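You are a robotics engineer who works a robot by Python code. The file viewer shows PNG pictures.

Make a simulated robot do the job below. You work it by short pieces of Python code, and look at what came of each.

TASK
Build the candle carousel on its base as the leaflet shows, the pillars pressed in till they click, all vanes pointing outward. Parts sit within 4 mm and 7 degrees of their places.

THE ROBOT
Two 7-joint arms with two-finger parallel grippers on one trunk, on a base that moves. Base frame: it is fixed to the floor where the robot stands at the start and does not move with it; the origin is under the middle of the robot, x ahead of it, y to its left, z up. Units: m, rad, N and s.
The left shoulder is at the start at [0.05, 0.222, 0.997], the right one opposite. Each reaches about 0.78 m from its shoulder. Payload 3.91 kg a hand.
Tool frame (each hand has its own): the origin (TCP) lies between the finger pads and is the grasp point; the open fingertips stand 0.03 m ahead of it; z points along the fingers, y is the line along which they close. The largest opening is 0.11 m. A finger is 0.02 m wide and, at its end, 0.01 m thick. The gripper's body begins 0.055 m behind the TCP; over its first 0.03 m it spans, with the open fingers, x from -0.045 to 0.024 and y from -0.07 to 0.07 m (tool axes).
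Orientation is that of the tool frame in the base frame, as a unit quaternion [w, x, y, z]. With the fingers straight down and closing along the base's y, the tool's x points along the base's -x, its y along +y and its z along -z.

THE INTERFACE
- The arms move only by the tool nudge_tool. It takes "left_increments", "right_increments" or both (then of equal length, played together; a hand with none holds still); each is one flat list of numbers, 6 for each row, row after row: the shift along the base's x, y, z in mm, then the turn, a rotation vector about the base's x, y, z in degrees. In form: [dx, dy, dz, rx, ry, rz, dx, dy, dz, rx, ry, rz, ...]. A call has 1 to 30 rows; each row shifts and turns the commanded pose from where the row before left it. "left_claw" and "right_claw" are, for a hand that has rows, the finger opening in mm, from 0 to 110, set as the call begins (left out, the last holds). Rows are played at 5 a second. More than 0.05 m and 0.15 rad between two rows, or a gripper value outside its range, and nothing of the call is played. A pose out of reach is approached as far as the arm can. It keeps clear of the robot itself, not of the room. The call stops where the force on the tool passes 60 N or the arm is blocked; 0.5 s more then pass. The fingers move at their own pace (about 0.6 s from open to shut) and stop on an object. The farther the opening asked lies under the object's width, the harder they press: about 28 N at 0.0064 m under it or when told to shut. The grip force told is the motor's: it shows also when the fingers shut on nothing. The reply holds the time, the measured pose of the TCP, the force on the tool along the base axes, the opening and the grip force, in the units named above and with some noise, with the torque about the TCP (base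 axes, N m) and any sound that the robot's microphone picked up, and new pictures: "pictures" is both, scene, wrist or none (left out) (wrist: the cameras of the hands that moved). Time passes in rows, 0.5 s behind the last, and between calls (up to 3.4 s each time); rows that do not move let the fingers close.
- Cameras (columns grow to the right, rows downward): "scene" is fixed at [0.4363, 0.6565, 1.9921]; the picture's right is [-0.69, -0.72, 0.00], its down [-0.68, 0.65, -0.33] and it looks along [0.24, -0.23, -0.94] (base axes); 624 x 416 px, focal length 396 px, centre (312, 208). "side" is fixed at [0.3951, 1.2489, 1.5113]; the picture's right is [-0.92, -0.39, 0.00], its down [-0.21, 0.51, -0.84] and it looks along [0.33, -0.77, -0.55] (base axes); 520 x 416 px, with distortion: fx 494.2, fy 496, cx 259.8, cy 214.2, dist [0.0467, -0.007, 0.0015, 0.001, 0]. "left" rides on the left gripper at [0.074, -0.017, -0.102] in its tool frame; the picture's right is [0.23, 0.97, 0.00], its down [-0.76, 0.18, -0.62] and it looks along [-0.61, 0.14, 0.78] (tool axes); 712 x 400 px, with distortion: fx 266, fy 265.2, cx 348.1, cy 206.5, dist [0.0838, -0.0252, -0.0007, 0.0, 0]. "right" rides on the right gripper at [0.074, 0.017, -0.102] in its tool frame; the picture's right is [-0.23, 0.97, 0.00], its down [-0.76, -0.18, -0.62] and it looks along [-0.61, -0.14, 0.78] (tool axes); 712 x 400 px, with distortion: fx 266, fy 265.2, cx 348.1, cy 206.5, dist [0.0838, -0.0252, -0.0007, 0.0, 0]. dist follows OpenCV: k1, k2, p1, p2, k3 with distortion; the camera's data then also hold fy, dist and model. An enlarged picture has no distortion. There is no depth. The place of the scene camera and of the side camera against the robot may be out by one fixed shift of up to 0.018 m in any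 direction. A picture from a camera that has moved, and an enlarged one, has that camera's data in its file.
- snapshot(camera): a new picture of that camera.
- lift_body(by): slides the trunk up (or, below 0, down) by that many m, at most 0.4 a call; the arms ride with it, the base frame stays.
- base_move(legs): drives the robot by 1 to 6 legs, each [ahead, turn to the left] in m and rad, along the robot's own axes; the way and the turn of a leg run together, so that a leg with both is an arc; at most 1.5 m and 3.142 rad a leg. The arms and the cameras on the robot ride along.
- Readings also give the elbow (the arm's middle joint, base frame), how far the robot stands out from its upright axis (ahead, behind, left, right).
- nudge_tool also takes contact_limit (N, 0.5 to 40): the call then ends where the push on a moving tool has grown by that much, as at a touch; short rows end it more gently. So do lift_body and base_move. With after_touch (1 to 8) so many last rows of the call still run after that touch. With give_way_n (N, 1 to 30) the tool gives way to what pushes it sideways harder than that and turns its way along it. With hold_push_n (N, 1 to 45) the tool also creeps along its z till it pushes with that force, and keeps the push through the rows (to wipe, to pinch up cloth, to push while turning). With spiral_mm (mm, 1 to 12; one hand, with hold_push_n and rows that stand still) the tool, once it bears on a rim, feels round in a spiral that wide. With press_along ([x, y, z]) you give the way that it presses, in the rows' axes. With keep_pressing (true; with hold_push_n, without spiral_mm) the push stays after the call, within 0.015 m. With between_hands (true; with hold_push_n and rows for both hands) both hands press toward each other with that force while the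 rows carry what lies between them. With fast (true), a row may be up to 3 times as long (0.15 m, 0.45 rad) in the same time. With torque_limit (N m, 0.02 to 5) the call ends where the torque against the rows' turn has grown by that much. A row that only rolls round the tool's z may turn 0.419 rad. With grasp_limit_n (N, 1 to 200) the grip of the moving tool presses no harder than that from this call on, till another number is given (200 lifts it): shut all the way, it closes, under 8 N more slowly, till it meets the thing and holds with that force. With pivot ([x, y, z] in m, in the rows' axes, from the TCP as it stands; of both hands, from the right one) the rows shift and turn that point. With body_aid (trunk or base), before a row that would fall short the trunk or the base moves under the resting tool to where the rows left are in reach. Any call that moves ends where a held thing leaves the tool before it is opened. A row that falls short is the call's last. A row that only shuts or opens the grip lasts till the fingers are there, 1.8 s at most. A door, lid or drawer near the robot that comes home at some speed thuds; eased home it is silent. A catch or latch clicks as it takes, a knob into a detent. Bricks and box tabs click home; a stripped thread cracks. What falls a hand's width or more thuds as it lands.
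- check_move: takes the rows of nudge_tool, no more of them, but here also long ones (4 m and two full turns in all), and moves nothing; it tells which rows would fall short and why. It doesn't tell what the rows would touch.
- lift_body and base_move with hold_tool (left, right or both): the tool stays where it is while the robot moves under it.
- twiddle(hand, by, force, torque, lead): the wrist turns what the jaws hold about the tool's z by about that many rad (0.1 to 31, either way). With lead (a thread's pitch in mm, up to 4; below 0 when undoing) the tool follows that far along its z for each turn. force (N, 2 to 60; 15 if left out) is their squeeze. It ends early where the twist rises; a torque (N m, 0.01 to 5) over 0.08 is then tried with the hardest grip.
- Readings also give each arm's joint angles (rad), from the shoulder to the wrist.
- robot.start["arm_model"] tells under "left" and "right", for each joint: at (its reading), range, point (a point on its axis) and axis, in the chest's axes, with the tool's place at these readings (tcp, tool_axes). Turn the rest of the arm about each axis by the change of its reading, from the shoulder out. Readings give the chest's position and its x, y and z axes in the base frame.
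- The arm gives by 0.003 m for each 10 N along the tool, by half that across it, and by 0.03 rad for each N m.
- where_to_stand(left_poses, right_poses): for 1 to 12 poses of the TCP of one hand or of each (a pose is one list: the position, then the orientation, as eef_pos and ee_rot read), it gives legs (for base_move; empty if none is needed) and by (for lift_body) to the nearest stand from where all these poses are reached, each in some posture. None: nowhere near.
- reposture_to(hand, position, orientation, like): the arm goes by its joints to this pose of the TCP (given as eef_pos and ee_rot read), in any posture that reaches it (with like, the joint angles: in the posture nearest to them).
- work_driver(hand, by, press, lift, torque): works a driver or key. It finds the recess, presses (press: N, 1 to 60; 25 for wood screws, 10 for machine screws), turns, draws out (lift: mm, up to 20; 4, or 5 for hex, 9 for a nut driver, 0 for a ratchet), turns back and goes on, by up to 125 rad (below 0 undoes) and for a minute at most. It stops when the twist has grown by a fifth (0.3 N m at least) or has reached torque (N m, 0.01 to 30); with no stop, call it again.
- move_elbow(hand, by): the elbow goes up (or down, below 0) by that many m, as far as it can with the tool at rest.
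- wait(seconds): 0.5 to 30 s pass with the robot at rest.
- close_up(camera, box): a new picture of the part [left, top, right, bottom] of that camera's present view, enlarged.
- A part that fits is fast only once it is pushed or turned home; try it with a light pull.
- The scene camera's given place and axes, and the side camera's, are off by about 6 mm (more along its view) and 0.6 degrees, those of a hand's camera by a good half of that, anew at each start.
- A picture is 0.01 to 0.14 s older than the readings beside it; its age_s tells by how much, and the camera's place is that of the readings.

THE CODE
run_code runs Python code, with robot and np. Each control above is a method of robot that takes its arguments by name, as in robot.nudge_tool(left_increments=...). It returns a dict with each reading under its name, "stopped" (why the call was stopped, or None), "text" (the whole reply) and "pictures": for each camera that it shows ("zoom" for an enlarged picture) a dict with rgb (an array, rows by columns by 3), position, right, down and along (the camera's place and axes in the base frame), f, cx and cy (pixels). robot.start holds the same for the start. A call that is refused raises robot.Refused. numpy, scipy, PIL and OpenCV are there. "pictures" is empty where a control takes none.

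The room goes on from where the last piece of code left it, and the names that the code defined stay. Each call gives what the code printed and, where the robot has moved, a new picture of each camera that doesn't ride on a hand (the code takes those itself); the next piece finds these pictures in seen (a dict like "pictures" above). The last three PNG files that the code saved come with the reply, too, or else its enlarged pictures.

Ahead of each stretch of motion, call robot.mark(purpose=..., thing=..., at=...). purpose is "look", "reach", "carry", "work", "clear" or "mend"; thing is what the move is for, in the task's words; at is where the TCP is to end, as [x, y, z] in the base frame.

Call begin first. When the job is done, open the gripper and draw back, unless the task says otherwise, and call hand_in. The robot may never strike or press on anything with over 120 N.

Request:
begin()

```text
The code runs in /workdir/runs/start0.
t: 0.0
left_eef_pos: [0.3263, 0.3497, 1.0871]
left_ee_rot: [0.0, 0.0, 1.0, 0.0]
left_ft_force: [-1.2, 0.4, 0.0]
left_ft_torque: [0.02, 0.0, -0.02]
left_grip_width: 0.1099
left_finger_force: 0.0
left_joint angles: [-0.009, 2.241, 0.475, 1.721, 2.33, -1.827, 0.424]
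left_elbow: [0.0707, 0.4489, 1.1893]
right_eef_pos: [0.2777, 0.0239, 1.1642]
right_ee_rot: [0.001, 0.0, 1.0, 0.0]
right_ft_force: [0.3, -0.3, -0.7]
right_ft_torque: [-0.02, -0.02, 0.0]
right_grip_width: 0.1099
right_finger_force: 0.0
right_joint angles: [2.388, 0.089, -1.302, 1.306, -0.791, 2.011, -1.625]
right_elbow: [0.2532, -0.2298, 1.217]
trunk travel left (down, up): [-0.239, 0.243]
robot x, y, heading: [-0.002, -0.0004, 0.004]
stands out: [0.371, 0.293, 0.523, 0.295]
chest position: [0.0003, 0.0002, 0.9981]
chest axes: [[1.0, 0.0, 0.0], [0.0, 1.0, 0.0], [0.0, 0.0, 1.0]]
at 0 s; pictures: scene, side
```

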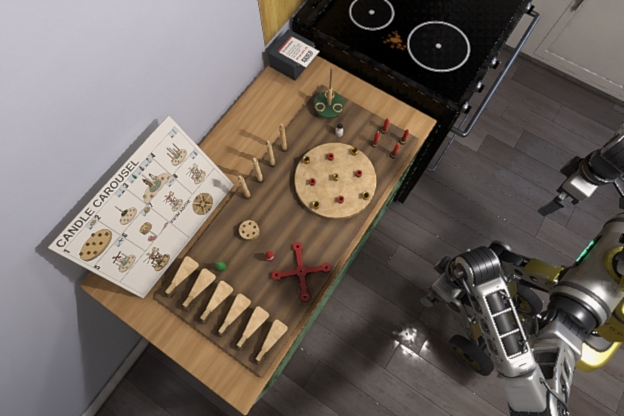

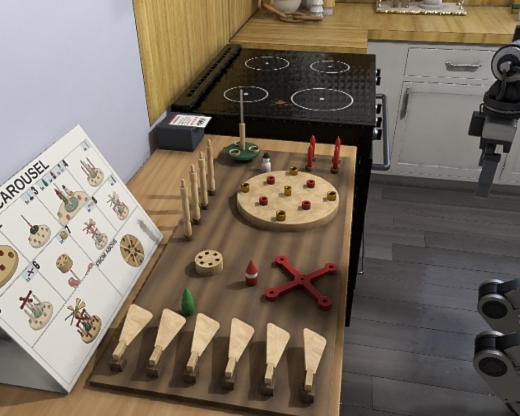

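```python
import numpy as np, cv2
from PIL import Image
print(robot.start.keys())
for k,v in robot.start['pictures'].items():
    print(k,{a:b for a,b in v.items() if a!='rgb'})
def save(p,name):
    Image.fromarray(p['rgb'] if isinstance(p,dict) else p).save(name)
r=robot.close_up(camera='scene',box=[40,110,240,300]); z=r['pictures']['zoom']; print(z['rgb'].shape,{a:b for a,b in z.items() if a!='rgb'}); save(z,'a.png')
r=robot.close_up(camera='side',box=[0,120,170,400]); z=r['pictures']['zoom']; print(z['rgb'].shape); save(z,'b.png')
print(robot.start['arm_model'])
```

```text
dict_keys(['stopped', 'text', 't', 'left_eef_pos', 'left_ee_rot', 'left_ft_force', 'left_ft_torque', 'left_grip_width', 'left_finger_force', 'left_joint angles', 'left_elbow', 'right_eef_pos', 'right_ee_rot', 'right_ft_force', 'right_ft_torque', 'right_grip_width', 'right_finger_force', 'right_joint angles', 'right_elbow', 'trunk travel left (down, up)', 'robot x, y, heading', 'stands out', 'chest position', 'chest axes', 'pictures', 'arm_model'])
scene {'position': array([0.4363, 0.6565, 1.9921]), 'right': array([-0.6933, -0.7206,  0.    ]), 'down': array([-0.6804,  0.6546, -0.3295]), 'along': array([ 0.2374, -0.2284, -0.9442]), 'f': 395.5, 'cx': 312.0, 'cy': 208.0, 'age_s': 0.03}
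right {'position': array([0.2042, 0.0415, 1.2631]), 'right': array([ 2.275e-01,  9.737e-01, -1.000e-04]), 'down': array([ 0.7611, -0.1779,  0.6237]), 'along': array([ 0.6073, -0.142 , -0.7817]), 'f': 266.0, 'cx': 348.1, 'cy': 206.5, 'fy': 265.2, 'dist': array([ 0.0838, -0.0252, -0.0007,  0.    ,  0.    ]), 'model': 'radial', 'age_s': 0.045}
left {'position': array([0.2534, 0.3341, 1.1875]), 'right': array([-2.272e-01,  9.738e-01, -1.000e-04]), 'down': array([0.7613, 0.1777, 0.6235]), 'along': array([ 0.6073,  0.1416, -0.7818]), 'f': 266.0, 'cx': 348.1, 'cy': 206.5, 'fy': 265.2, 'dist': array([ 0.0838, -0.0252, -0.0007,  0.    ,  0.    ]), 'model': 'radial', 'age_s': 0.021}
side {'position': array([0.3951, 1.2489, 1.5113]), 'right': array([-0.9205, -0.3908,  0.    ]), 'down': array([-0.2146,  0.5056, -0.8357]), 'along': array([ 0.3266, -0.7692, -0.5493]), 'f': 494.2, 'cx': 259.8, 'cy': 214.2, 'fy': 496.0, 'dist': array([ 0.0467, -0.007 ,  0.0015,  0.001 ,  0.    ]), 'model': 'radial', 'age_s': 0.022}
(416, 624, 3) {'position': array([0.4363, 0.6565, 1.9921]), 'right': array([-0.6933, -0.7206,  0.    ]), 'down': array([-0.6804,  0.6546, -0.3295]), 'along': array([ 0.2374, -0.2284, -0.9442]), 'f': 866.0, 'cx': 683.1, 'cy': 214.6, 'age_s': 0.03}
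(417, 520, 3)
{'left': {'at': [-0.0089, 2.2403, 0.47456, 1.72072, 2.33001, -1.82736, 0.42359], 'range': [[-1.15192, 2.96706], [-0.40143, 2.56563], [-2.56563, 2.56563], [0.03491, 2.51327], [-2.86234, 2.86234], [-2.00713, 2.00713], [-3.00197, 3.00197]], 'point': [[0.05, 0.1578, 0.0], [0.05, 0.2222, 0.0], [0.0505, 0.2922, 0.0554], [0.0695, 0.4499, 0.1917], [0.1536, 0.428, 0.2284], [0.3262, 0.3501, 0.2781], [0.3262, 0.3501, 0.2231]], 'axis': [[0.0, -1.0, 0.0], [1.0, 0.0, -0.009], [-0.0056, -0.7842, -0.6205], [0.4507, 0.552, -0.7016], [-0.8818, 0.3976, -0.2537], [-0.411, -0.9116, -0.0001], [0.0, -0.0001, 1.0]], 'slides': [False, False, False, False, False, False, False], 'tcp': [0.3262, 0.3501, 0.0881], 'tool_axes': [[-1.0, -0.0001, 0.0], [-0.0001, 1.0, 0.0001], [0.0, 0.0001, -1.0]]}, 'right': {'at': [2.38831, 0.08814, -1.30236, 1.30533, -0.79098, 2.0101, -1.62543], 'range': [[-1.15192, 2.96706], [-0.40143, 2.56563], [-2.56563, 2.56563], [0.03491, 2.51327], [-2.86234, 2.86234], [-2.00713, 2.00713], [-3.00197, 3.00197]], 'point': [[0.05, -0.1578, 0.0], [0.05, -0.2222, 0.0], [0.1108, -0.2301, 0.0649], [0.2501, -0.2292, 0.2211], [0.2684, -0.1527, 0.2731], [0.2778, 0.0243, 0.3564], [0.2779, 0.0243, 0.3014]], 'axis': [[0.0, -1.0, 0.0], [0.7294, 0.0, -0.6841], [0.6814, -0.0881, 0.7266], [-0.7193, -0.2642, 0.6425], [0.0481, 0.9037, 0.4254], [-0.9986, 0.0538, -0.0013], [0.0013, 0.0001, -1.0]], 'slides': [False, False, False, False, False, False, False], 'tcp': [0.278, 0.0243, 0.1664], 'tool_axes': [[-1.0, -0.0008, -0.0013], [-0.0008, 1.0, 0.0001], [0.0013, 0.0001, -1.0]]}}
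at 0 s; pictures: a.png, b.png
```

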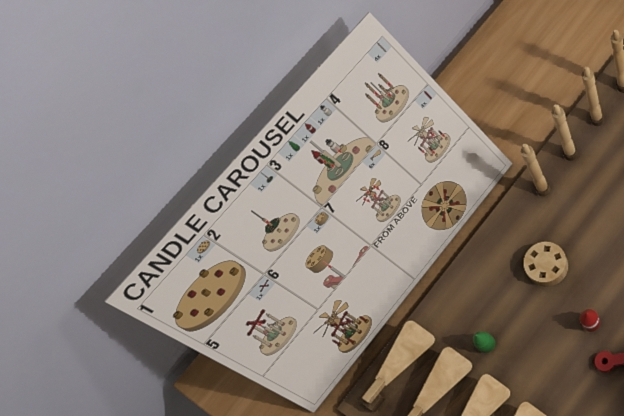

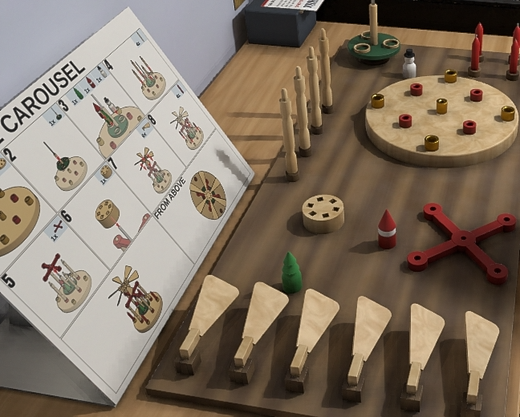

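```python
def mosaic(cam,box,S=6):
    W,H=(624,416) if cam=='scene' else ((520,416) if cam=='side' else (712,400))
    tw,th=W/S,H/S
    x0,y0,x1,y1=box
    nx=int(np.ceil((x1-x0)/(tw*0.95))); ny=int(np.ceil((y1-y0)/(th*0.95)))
    tiles=[]
    for j in range(ny):
        for i in range(nx):
            l=min(x0+i*tw*0.95,W-tw); t=min(y0+j*th*0.95,H-th)
            z=robot.close_up(camera=cam,box=[l,t,l+tw,t+th])['pictures']['zoom']
            tiles.append(z)
    f=tiles[0]['f']
    X0=min(-z['cx']*f/z['f'] for z in tiles); Y0=min(-z['cy']*f/z['f'] for z in tiles)
    X1=max((z['rgb'].shape[1]-z['cx'])*f/z['f'] for z in tiles); Y1=max((z['rgb'].shape[0]-z['cy'])*f/z['f'] for z in tiles)
    out=np.zeros((int(Y1-Y0),int(X1-X0),3),np.uint8)
    for z in tiles:
        s=f/z['f']
        M=np.array([[s,0,-z['cx']*s-X0],[0,s,-z['cy']*s-Y0]])
        w=cv2.warpAffine(z['rgb'],M,(out.shape[1],out.shape[0]),flags=cv2.INTER_CUBIC)
        m=cv2.warpAffine(np.full(z['rgb'].shape[:2],255,np.uint8),M,(out.shape[1],out.shape[0]))
        m=cv2.erode(m,np.ones((5,5),np.uint8),borderValue=255)>250
        out[m]=w[m]
    d=dict(tiles[0]); d['rgb']=out; d['cx']=-X0; d['cy']=-Y0
    return d
ML=mosaic('scene',[45,110,240,300])
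print(ML['rgb'].shape,ML['f'],ML['cx'],ML['cy'])
save(ML,'ml.png')
MS=mosaic('side',[0,120,170,400])
save(MS,'ms.png')
print(MS['rgb'].shape,MS['f'],MS['cx'],MS['cy'])
```

```text
(1206, 1217, 3) 2373.1 1602.3529947696977 588.1
(1784, 1511, 3) 3001.8 1563.5248951886606 571.0017029583012
at 0 s; pictures: ml.png, ms.png
```

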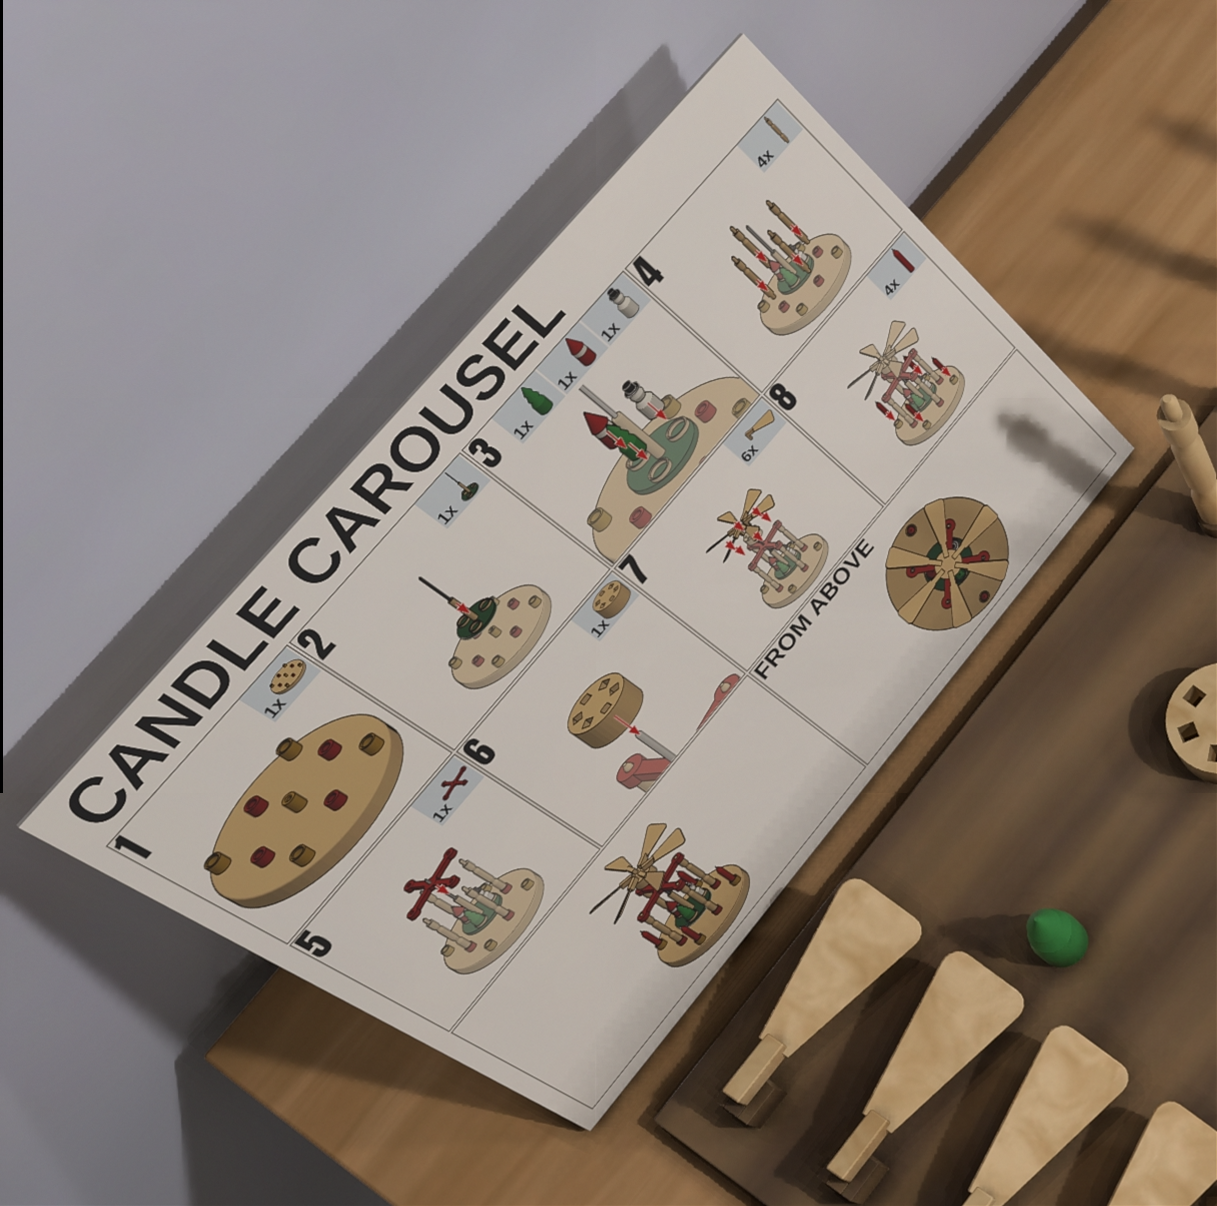

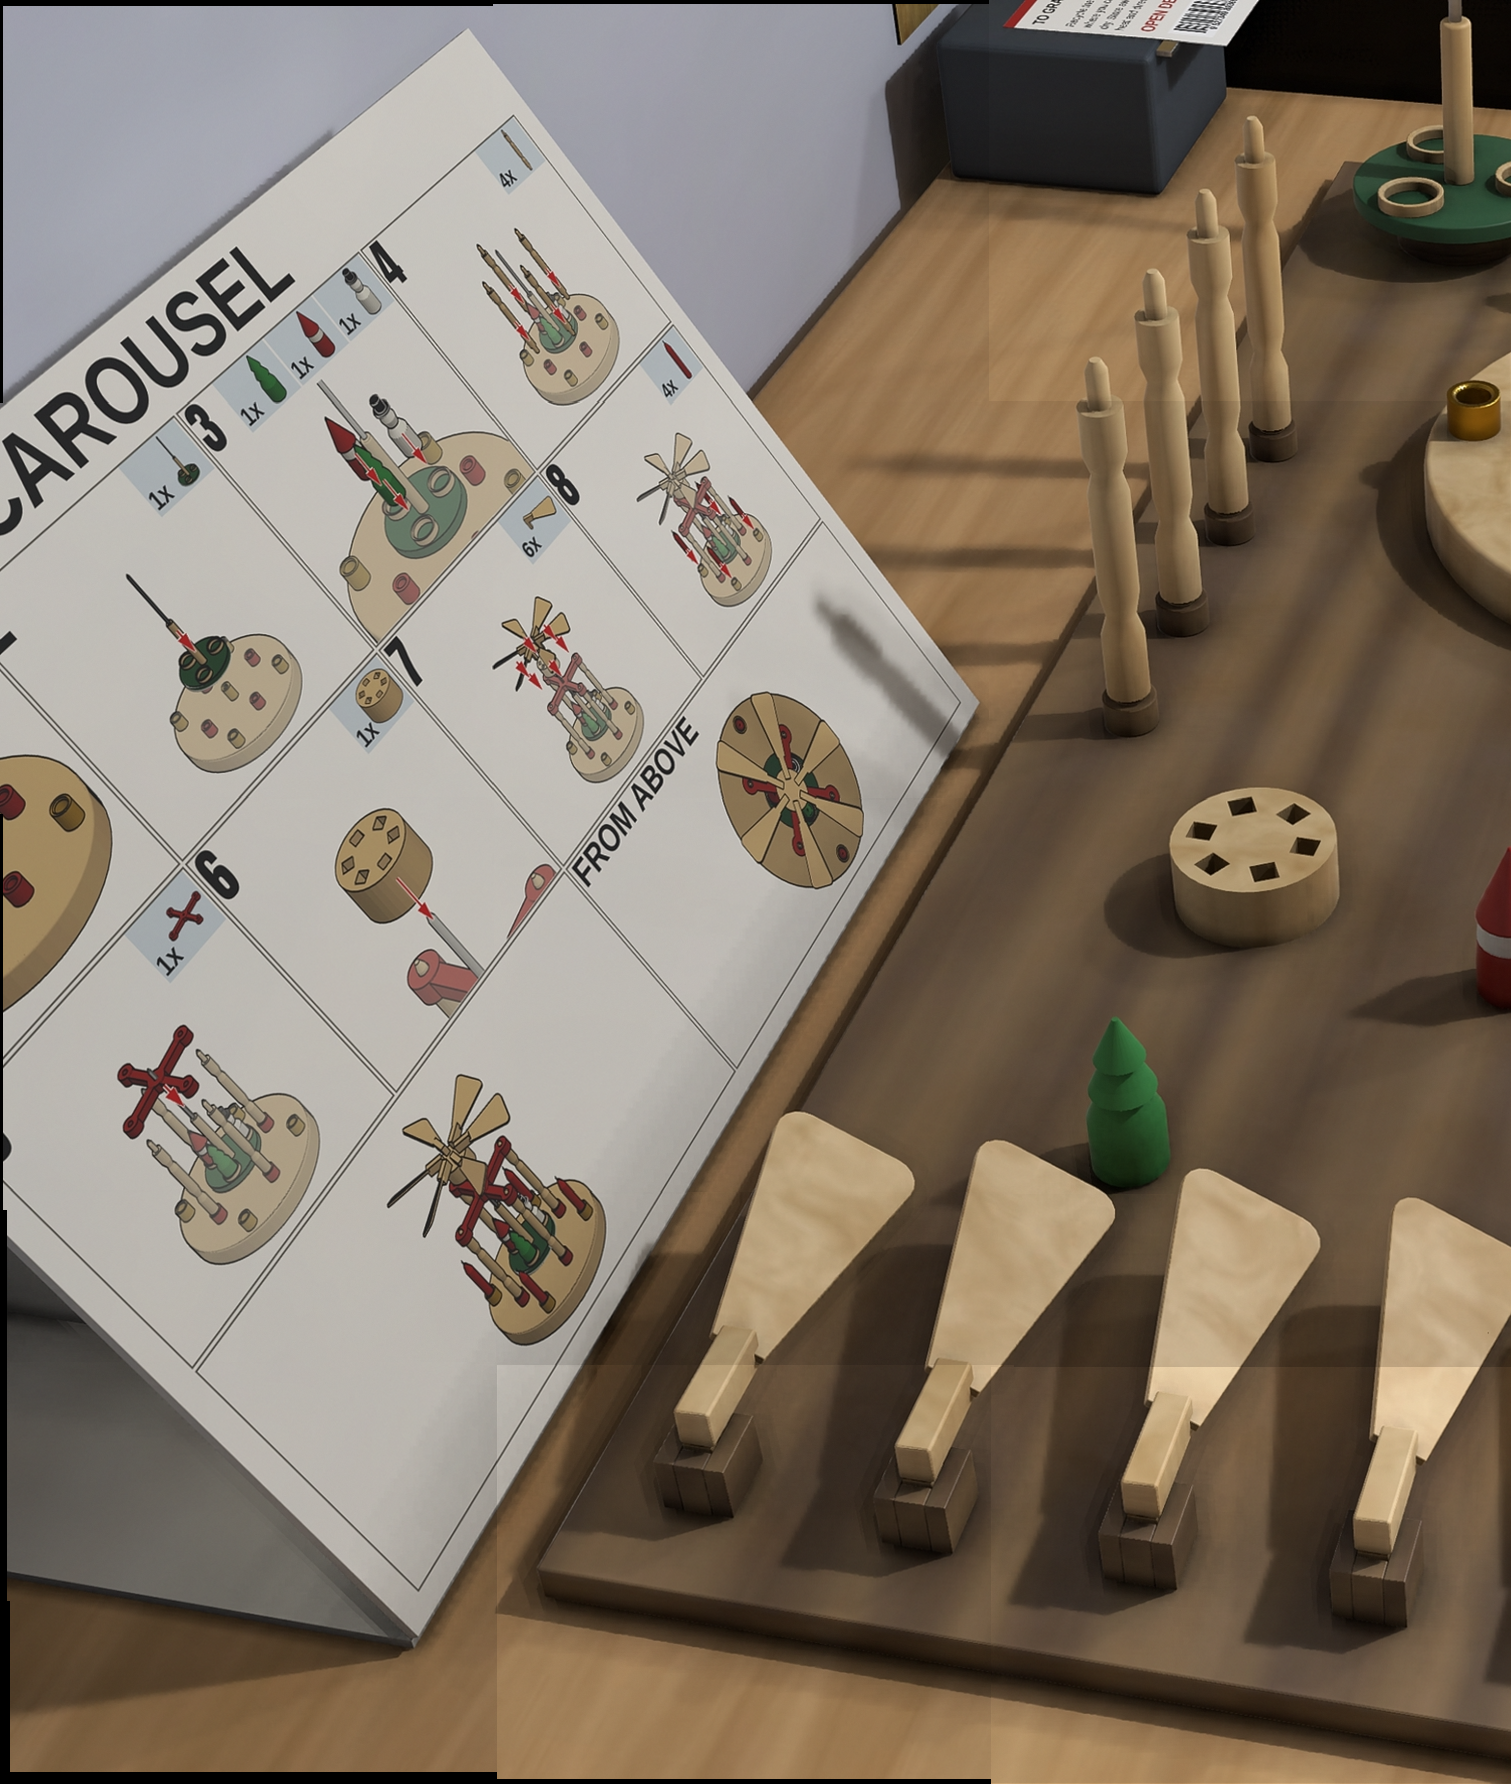

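```python
src=np.float32([[19,826],[743,34],[1134,446],[590,1130]])
Wd,Hd=1900,1300
Hm=cv2.getPerspectiveTransform(src,np.float32([[0,0],[Wd,0],[Wd,Hd],[0,Hd]]))
save(cv2.warpPerspective(ML['rgb'],Hm,(Wd,Hd),flags=cv2.INTER_CUBIC),'leaf.png')
A0=mosaic('scene',[150,50,440,385]); save(A0,'A0.png')
B0=mosaic('side',[85,80,360,416]); save(B0,'B0.png')
print(A0['rgb'].shape,A0['f'],A0['cx'],A0['cy']);print(B0['rgb'].shape,B0['f'],B0['cx'],B0['cy'])
```

```text
(2196, 1810, 3) 2373.1 972.3423907541757 948.1
(2012, 2003, 3) 2982.6 1049.814457024184 807.0150985346133
at 0 s; pictures: leaf.png
```

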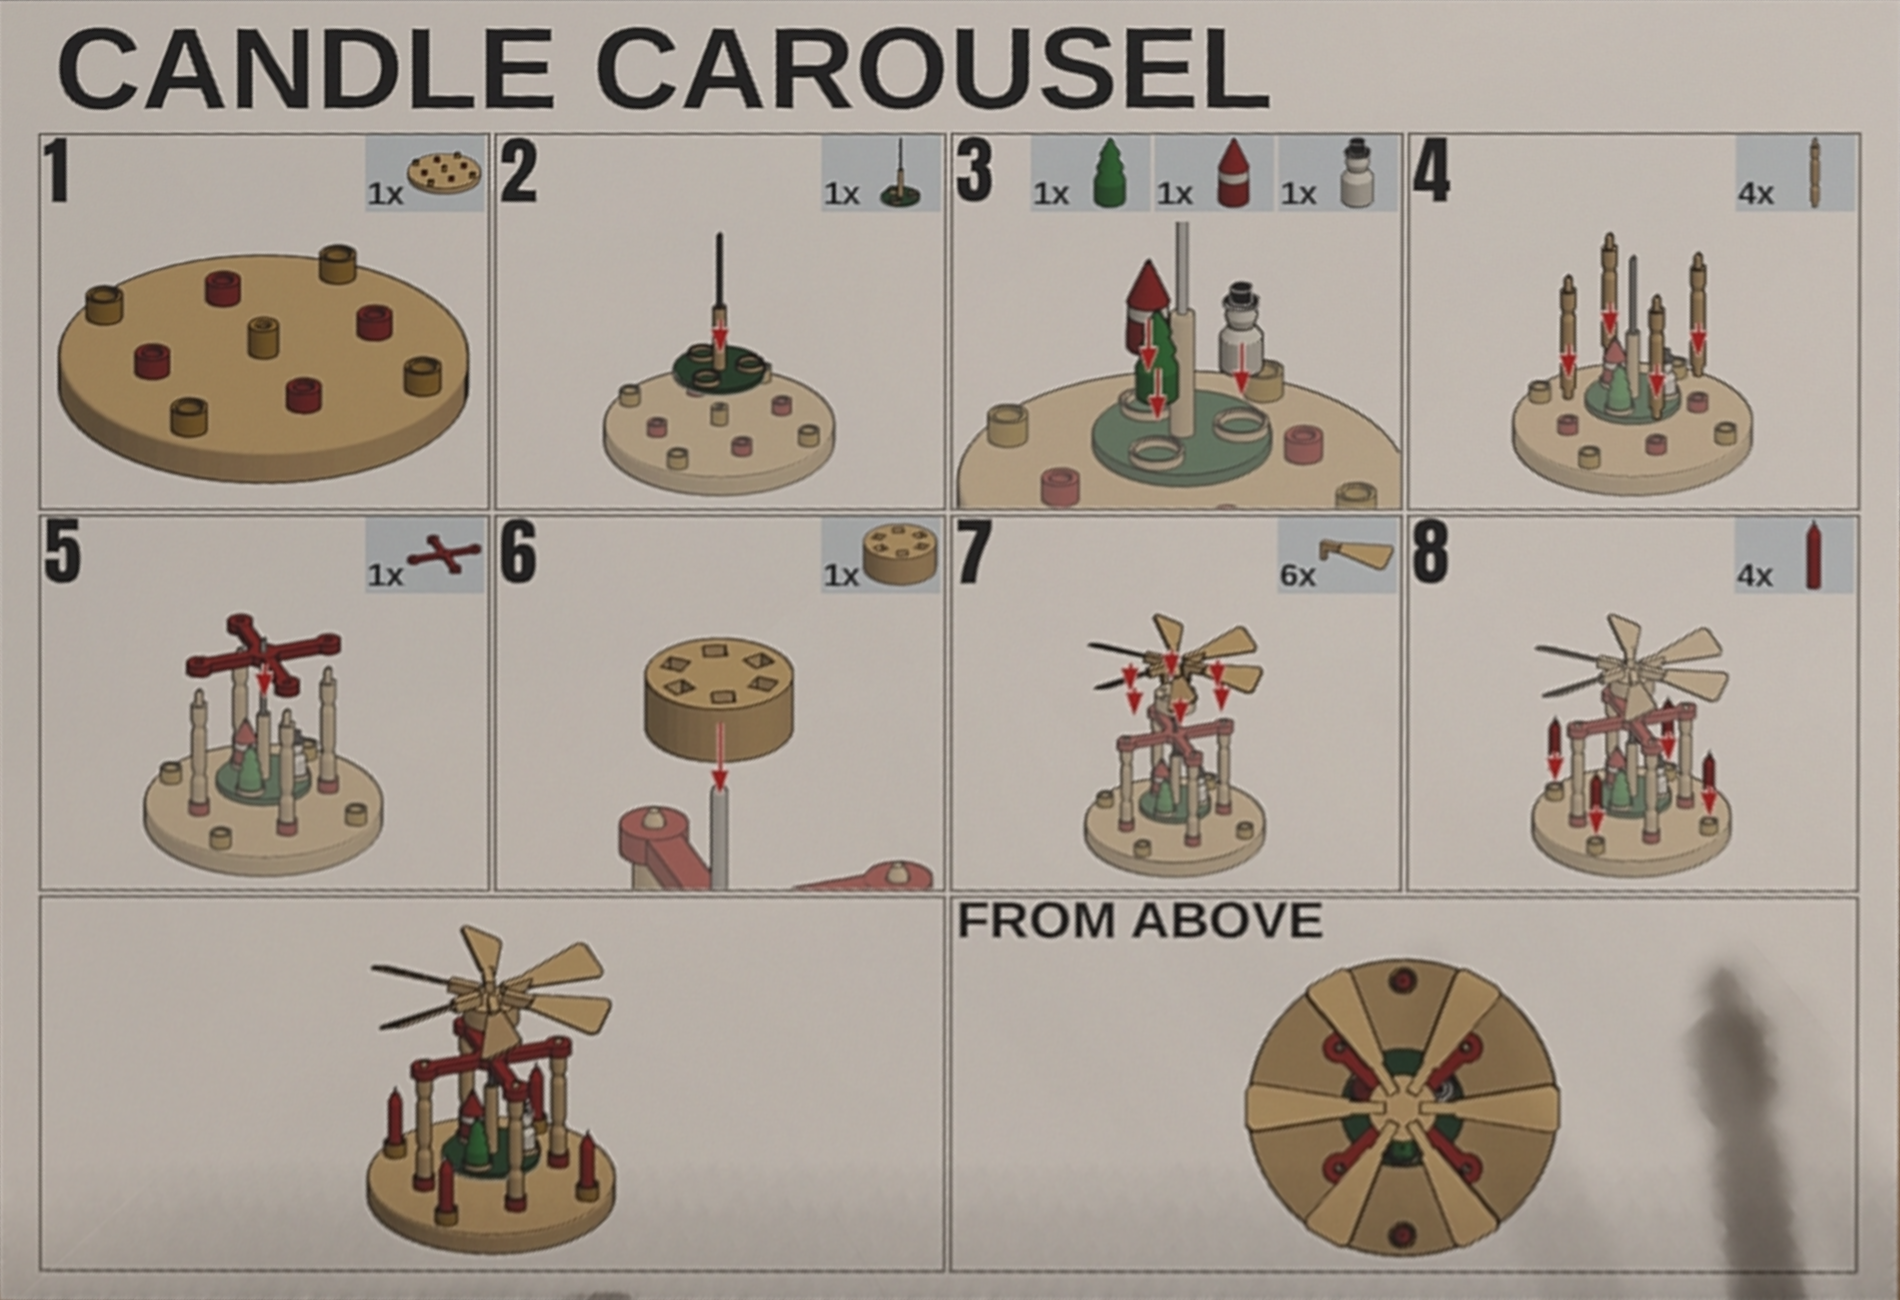

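View /workdir/runs/start0/A0.png

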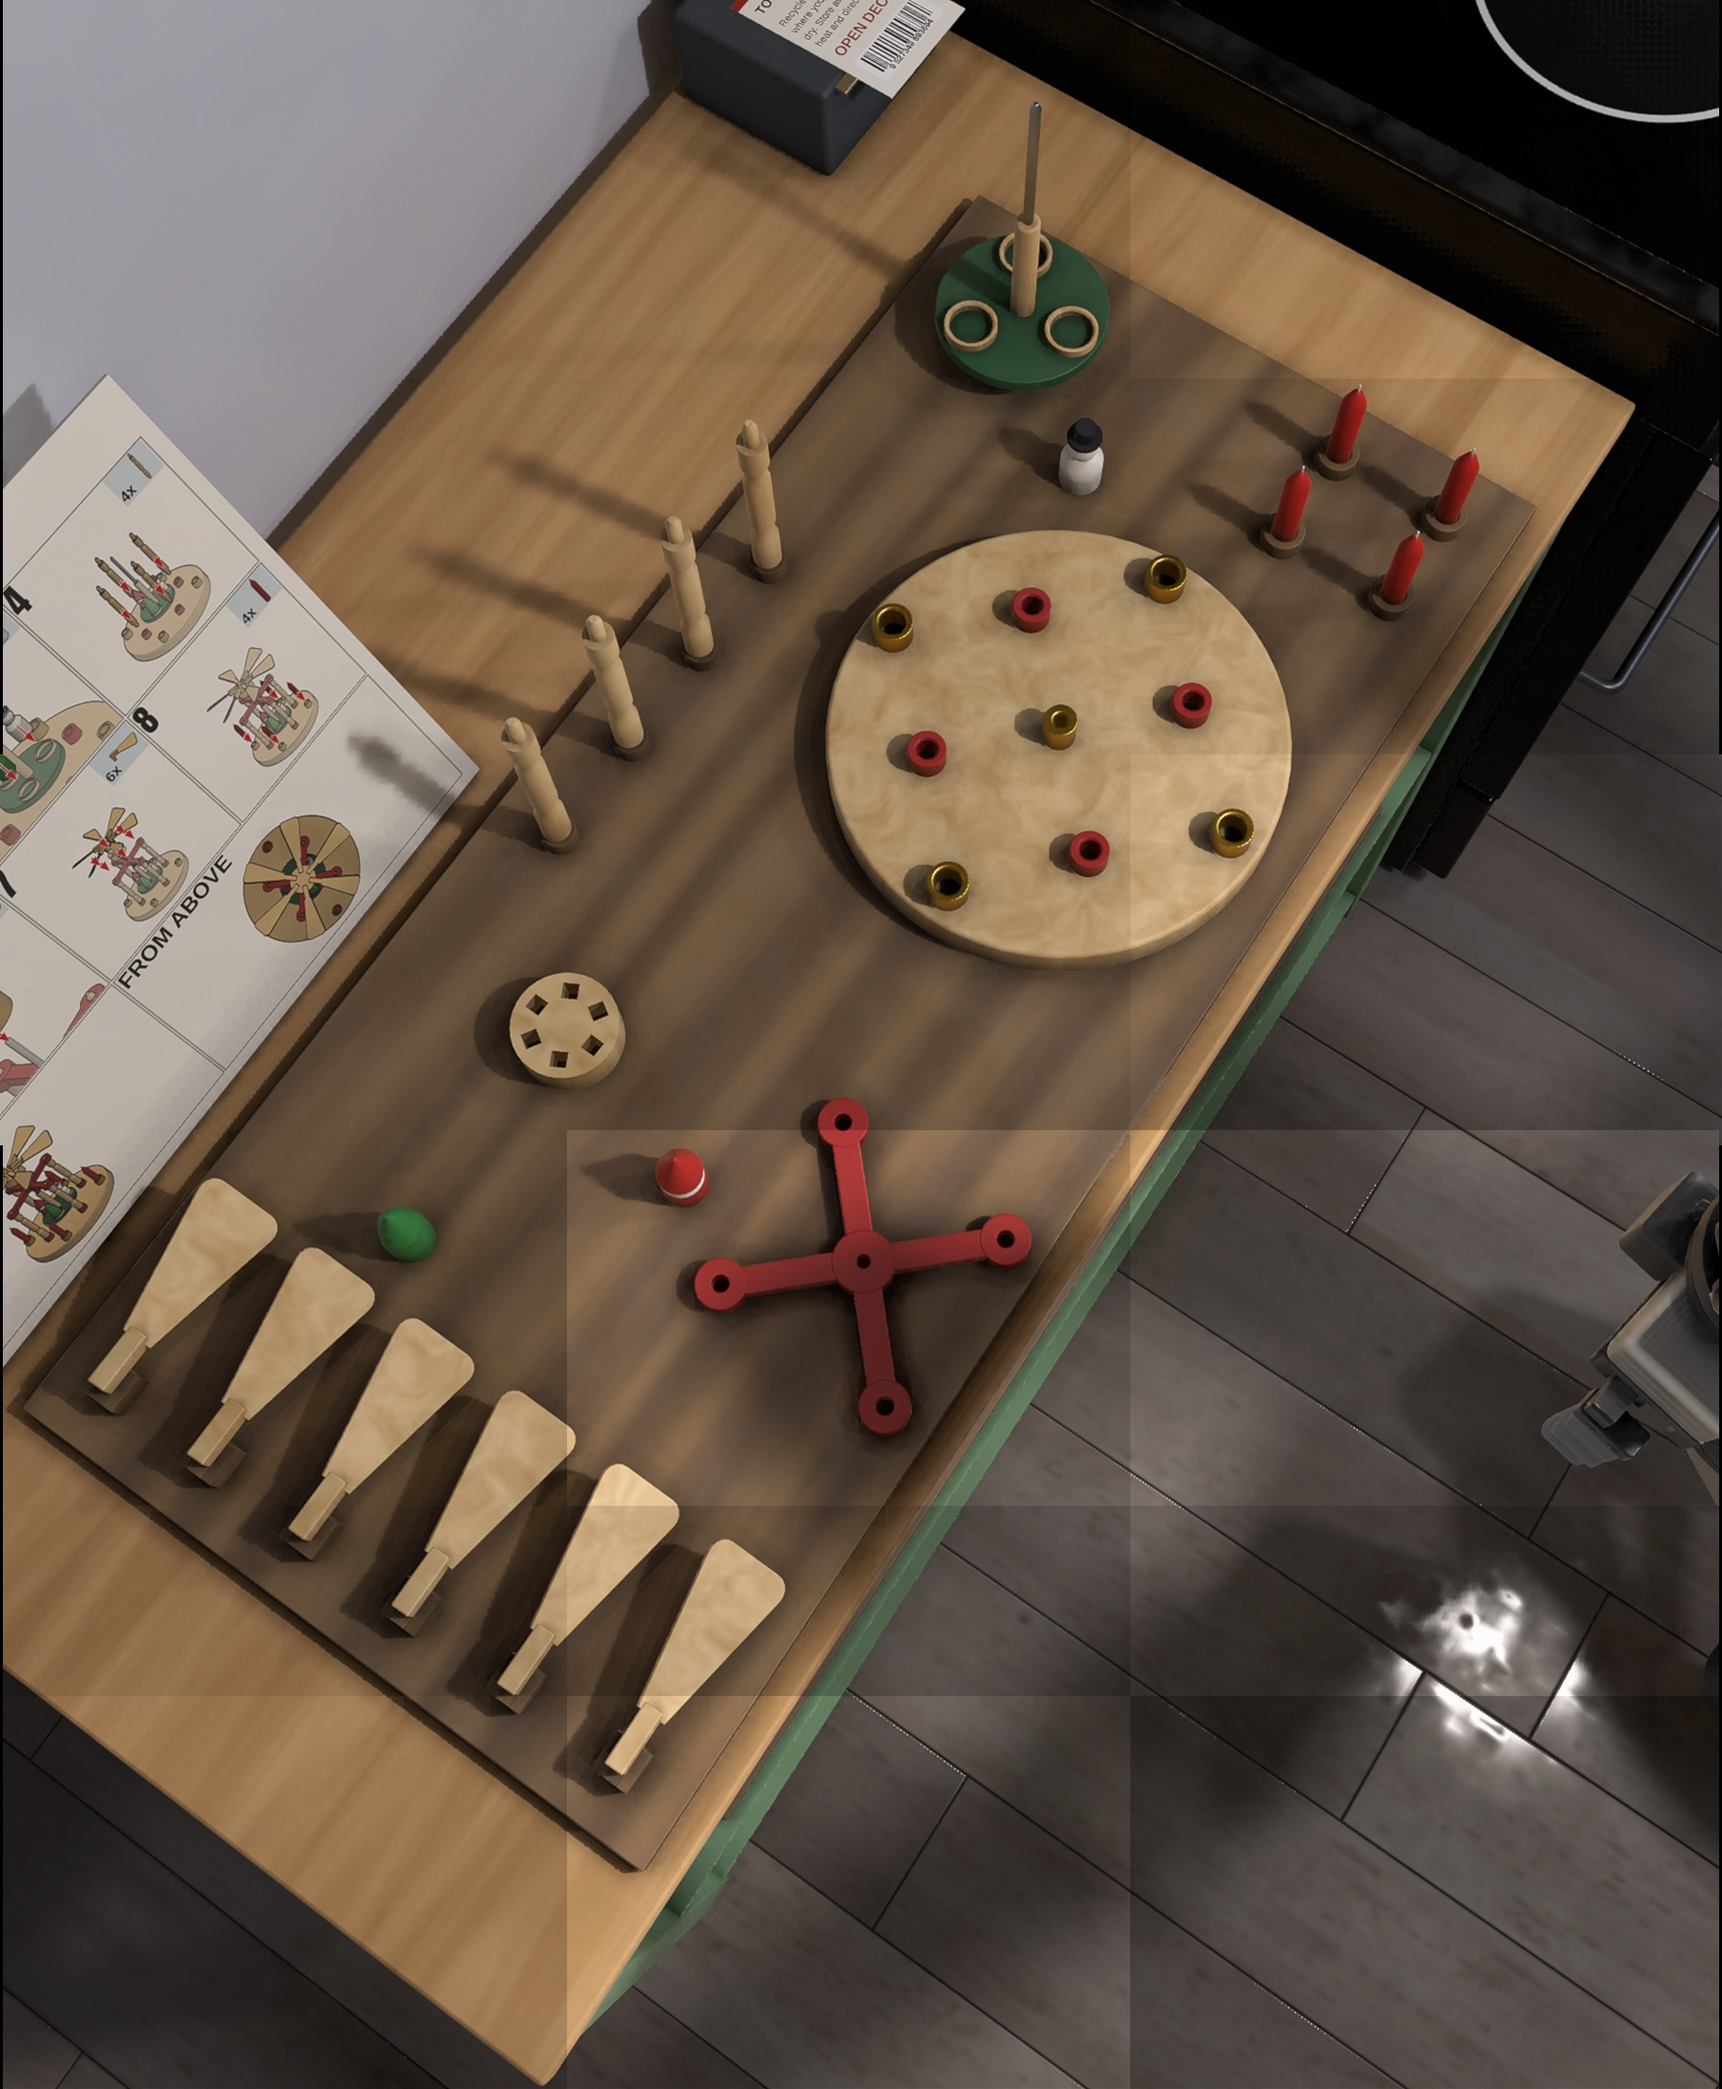

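View /workdir/runs/start0/B0.png

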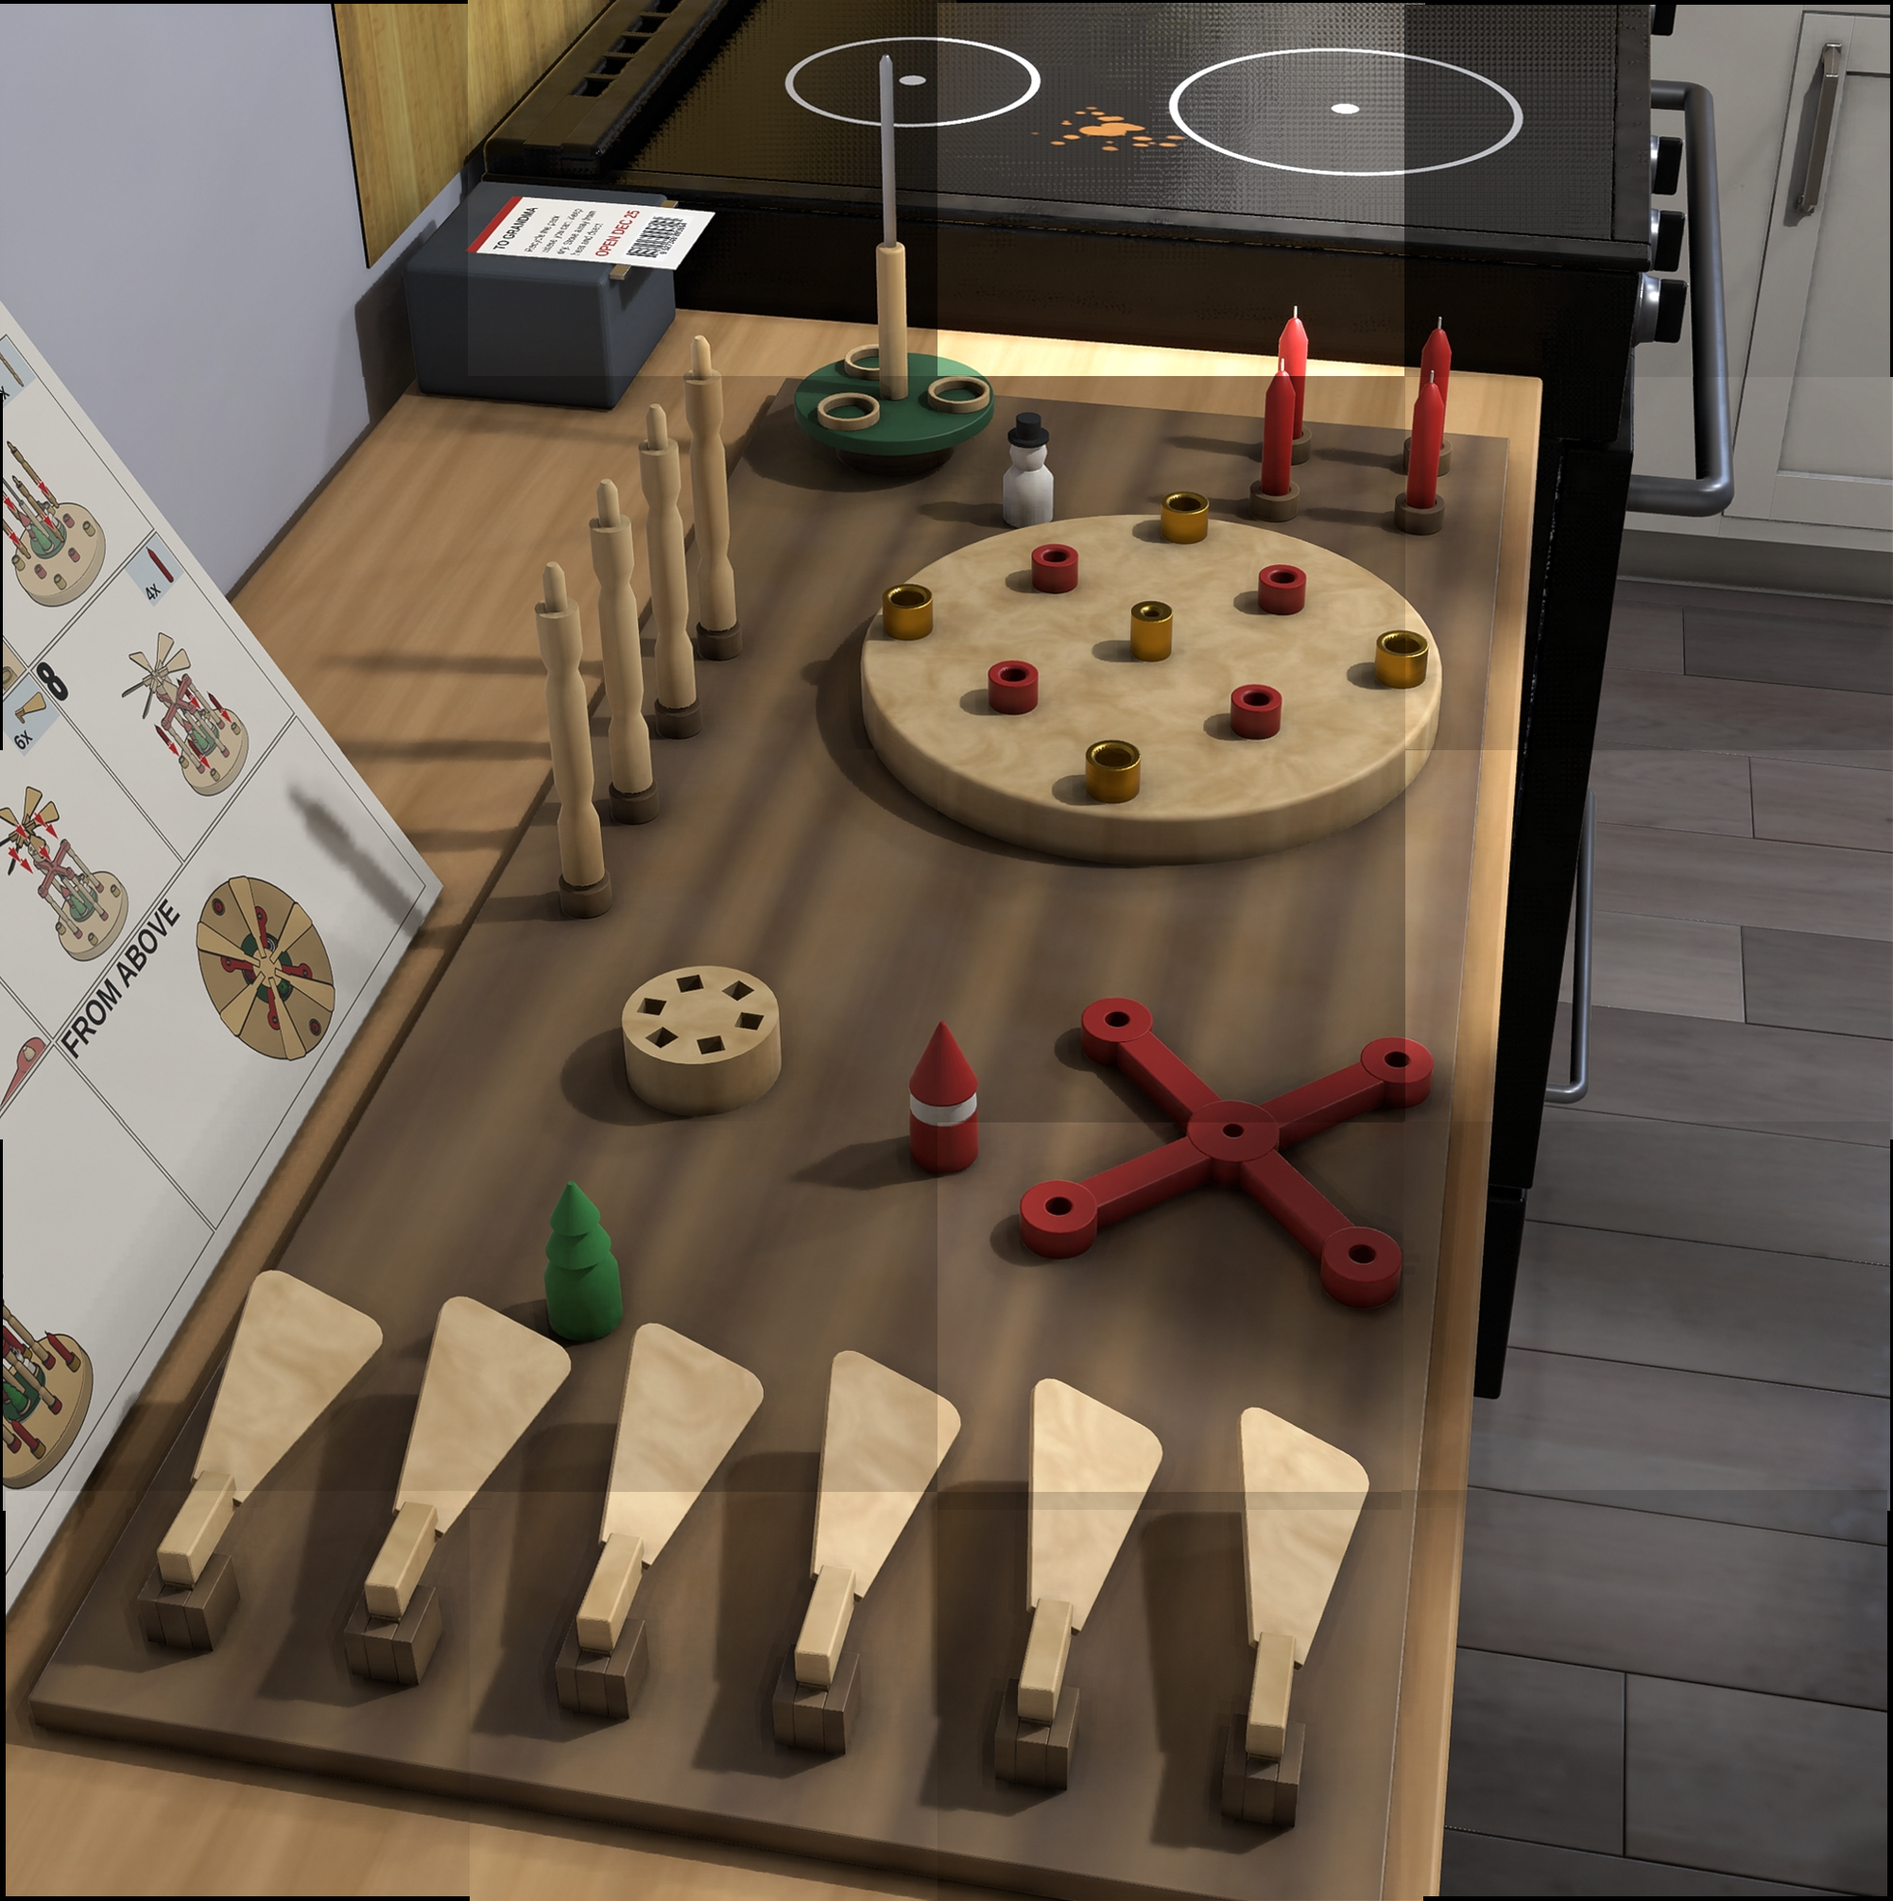

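```python
np.set_printoptions(precision=4,suppress=True,linewidth=160)
def ray(c,uv):
    u,v=uv
    fy=c.get('fy',c['f'])
    if 'dist' in c:
        K=np.array([[c['f'],0,c['cx']],[0,fy,c['cy']],[0,0,1]])
        x,y=cv2.undistortPoints(np.array([[[u,v]]],float),K,np.array(c['dist'],float))[0,0]
    else:
        x,y=(u-c['cx'])/c['f'],(v-c['cy'])/fy
    d=x*np.array(c['right'])+y*np.array(c['down'])+np.array(c['along'])
    return np.array(c['position']),d/np.linalg.norm(d)
def proj(c,P):
    P=np.atleast_2d(P)-c['position']
    x=P@c['right'];y=P@c['down'];z=P@c['along']
    x=x/z;y=y/z
    if 'dist' in c:
        k1,k2,p1,p2,k3=c['dist'];r2=x*x+y*y;g=1+k1*r2+k2*r2*r2+k3*r2**3
        x,y=x*g+2*p1*x*y+p2*(r2+2*x*x),y*g+p1*(r2+2*y*y)+2*p2*x*y
    return np.squeeze(np.stack([c['f']*x+c['cx'],c.get('fy',c['f'])*y+c['cy']],-1))
def tri(obs):
    A=np.zeros((3,3));b=np.zeros(3);rs=[ray(c,uv) for c,uv in obs]
    for o,d in rs:
        M=np.eye(3)-np.outer(d,d);A+=M;b+=M@o
    p=np.linalg.solve(A,b)
    return p,[np.linalg.norm(np.cross(p-o,d)) for o,d in rs]
def onz(c,uv,z):
    o,d=ray(c,uv);return o+d*(z-o[2])/d[2]
sa,sb=1810/1736,2003/1923
F={'ctr':((1069,725),(1170,622)),'r1':((1040,608),(1072,564)),'r2':((1202,706),(1303,585)),'r3':((1098,856),(1276,709)),'r4':((934,755),(1029,684)),
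'g1':((1175,577),(1204,511)),'g2':((1243,834),(1424,655)),'g3':((955,888),(1131,767)),'g4':((899,626),(922,606)),
'spin_tip':((1045,104),(900,57)),'spin_sh':((1037,223),(905,251)),
'ringA':((978,326),(862,413)),'ringB':((1080,332),(974,397)),
'p1':((755,427),(711,343)),'p2':((678,523),(666,413)),'p3':((598,624),(616,489)),'p4':((515,727),(561,573)),
'c1':((1372,388),(1316,312)),'c2':((1486,452),(1463,323)),'c3':((1314,470),(1303,365)),'c4':((1430,535),(1455,377)),
'snow':((1094,433),(1045,426)),'santa':((681,1166),(956,1039)),'tree':((393,1224),(580,1201)),
'x0':((871,1272),(1253,1149)),'x1':((850,1132),(1135,1036)),'x2':((1014,1249),(1419,1077)),'x3':((892,1418),(1384,1274)),'x4':((727,1295),(1075,1226)),
'h1':((575,999),(701,999)),'h2':((603,1018),(750,1007)),'h3':((597,1054),(762,1038)),'h4':((564,1068),(722,1062)),'h5':((535,1047),(672,1055)),'h6':((541,1013),(662,1023)),
'm1':((987,198),(800,385)),'m2':((1548,511),(1533,446)),'m3':((24,1418),(30,1727)),'t1':((1648,408),(1566,384)),
}
P0={}
for k,(a,b) in F.items():
    p,e=tri([(A0,np.array(a)*sa),(B0,np.array(b)*sb)]);P0[k]=p;print(k,p,np.round(np.array(e)*1000,1))
r=robot.snapshot(camera='left');save(r['pictures']['left'],'l.png')
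r=robot.snapshot(camera='right');save(r['pictures']['right'],'r.png')
```

```text
ctr [0.734  0.2739 0.9099] [1.7 1.7]
r1 [0.7937 0.2352 0.9046] [1.5 1.5]
r2 [0.695  0.2145 0.9052] [1.9 1.9]
r3 [0.674  0.3128 0.9042] [2. 2.]
r4 [0.7721 0.3345 0.9046] [1.8 1.8]
g1 [0.756  0.1716 0.9073] [1.4 1.4]
g2 [0.6308 0.2512 0.9055] [2. 2.]
g3 [0.7114 0.378  0.9062] [1.7 1.7]
g4 [0.8371 0.2971 0.9067] [1.4 1.4]
spin_tip [0.9327 0.1043 1.0696] [1.5 1.5]
spin_sh [0.9319 0.1049 0.976 ] [1.5 1.5]
ringA [0.9411 0.1375 0.9047] [1.4 1.4]
ringB [0.8996 0.0989 0.9038] [1.5 1.5]
p1 [0.9234 0.3103 1.0175] [1.4 1.4]
p2 [0.9104 0.3725 1.0166] [1.3 1.3]
p3 [0.8965 0.4359 1.0168] [1.4 1.4]
p4 [0.8831 0.4989 1.0167] [1.3 1.3]
c1 [0.7499 0.0347 0.9479] [1.8 1.8]
c2 [0.6822 0.0205 0.9484] [1.6 1.6]
c3 [0.7375 0.0928 0.9478] [1.7 1.7]
c4 [0.6701 0.0775 0.9477] [1.7 1.7]
snow [0.8425 0.1472 0.9213] [1.7 1.7]
santa [0.6974 0.5753 0.9215] [2.2 2.2]
tree [0.771  0.6928 0.9218] [2. 2.]
x0 [0.604  0.54   0.8776] [2.5 2.5]
x1 [0.6622 0.4992 0.878 ] [2.3 2.3]
x2 [0.5634 0.4812 0.8774] [2.5 2.5]
x3 [0.5459 0.581  0.8777] [2.6 2.6]
x4 [0.6448 0.5986 0.8776] [2.6 2.6]
h1 [0.8059 0.554  0.8902] [1.7 1.7]
h2 [0.7887 0.5503 0.8892] [1.6 1.6]
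h3 [0.7764 0.5649 0.8899] [1.6 1.6]
h4 [0.7828 0.5817 0.8896] [1.9 1.9]
h5 [0.8008 0.585  0.8895] [1.6 1.6]
h6 [0.8122 0.5712 0.89  ] [1.6 1.6]
m1 [1.0164 0.0558 0.8693] [1.4 1.4]
m2 [ 0.652  -0.0247  0.869 ] [1.6 1.6]
m3 [0.8378 0.8843 0.8666] [1.1 1.1]
t1 [ 0.6582 -0.1225  0.8584] [1.6 1.6]
at 0 s; pictures: l.png, r.png
```

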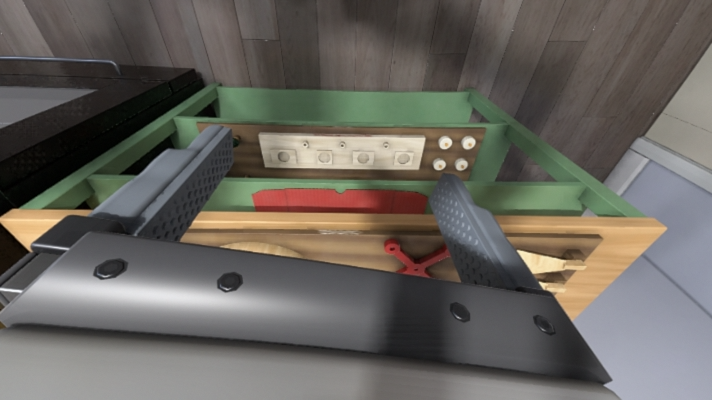

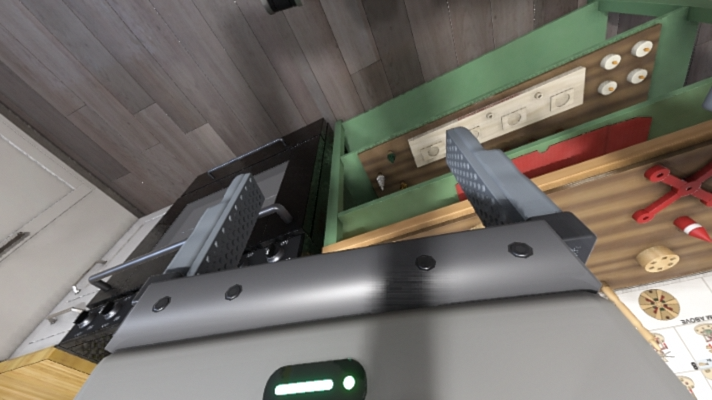

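```python
R0=mosaic('scene',[400,140,624,416],S=4); save(R0,'R0.png')
R1=mosaic('side',[440,30,520,416],S=3); save(R1,'R1.png')
print(R0['rgb'].shape,R0['f'],R0['cx'],R0['cy'])
```

```text
(1104, 896, 3) 1582.1 -352.0 272.0
at 0 s; pictures: R0.png, R1.png
```

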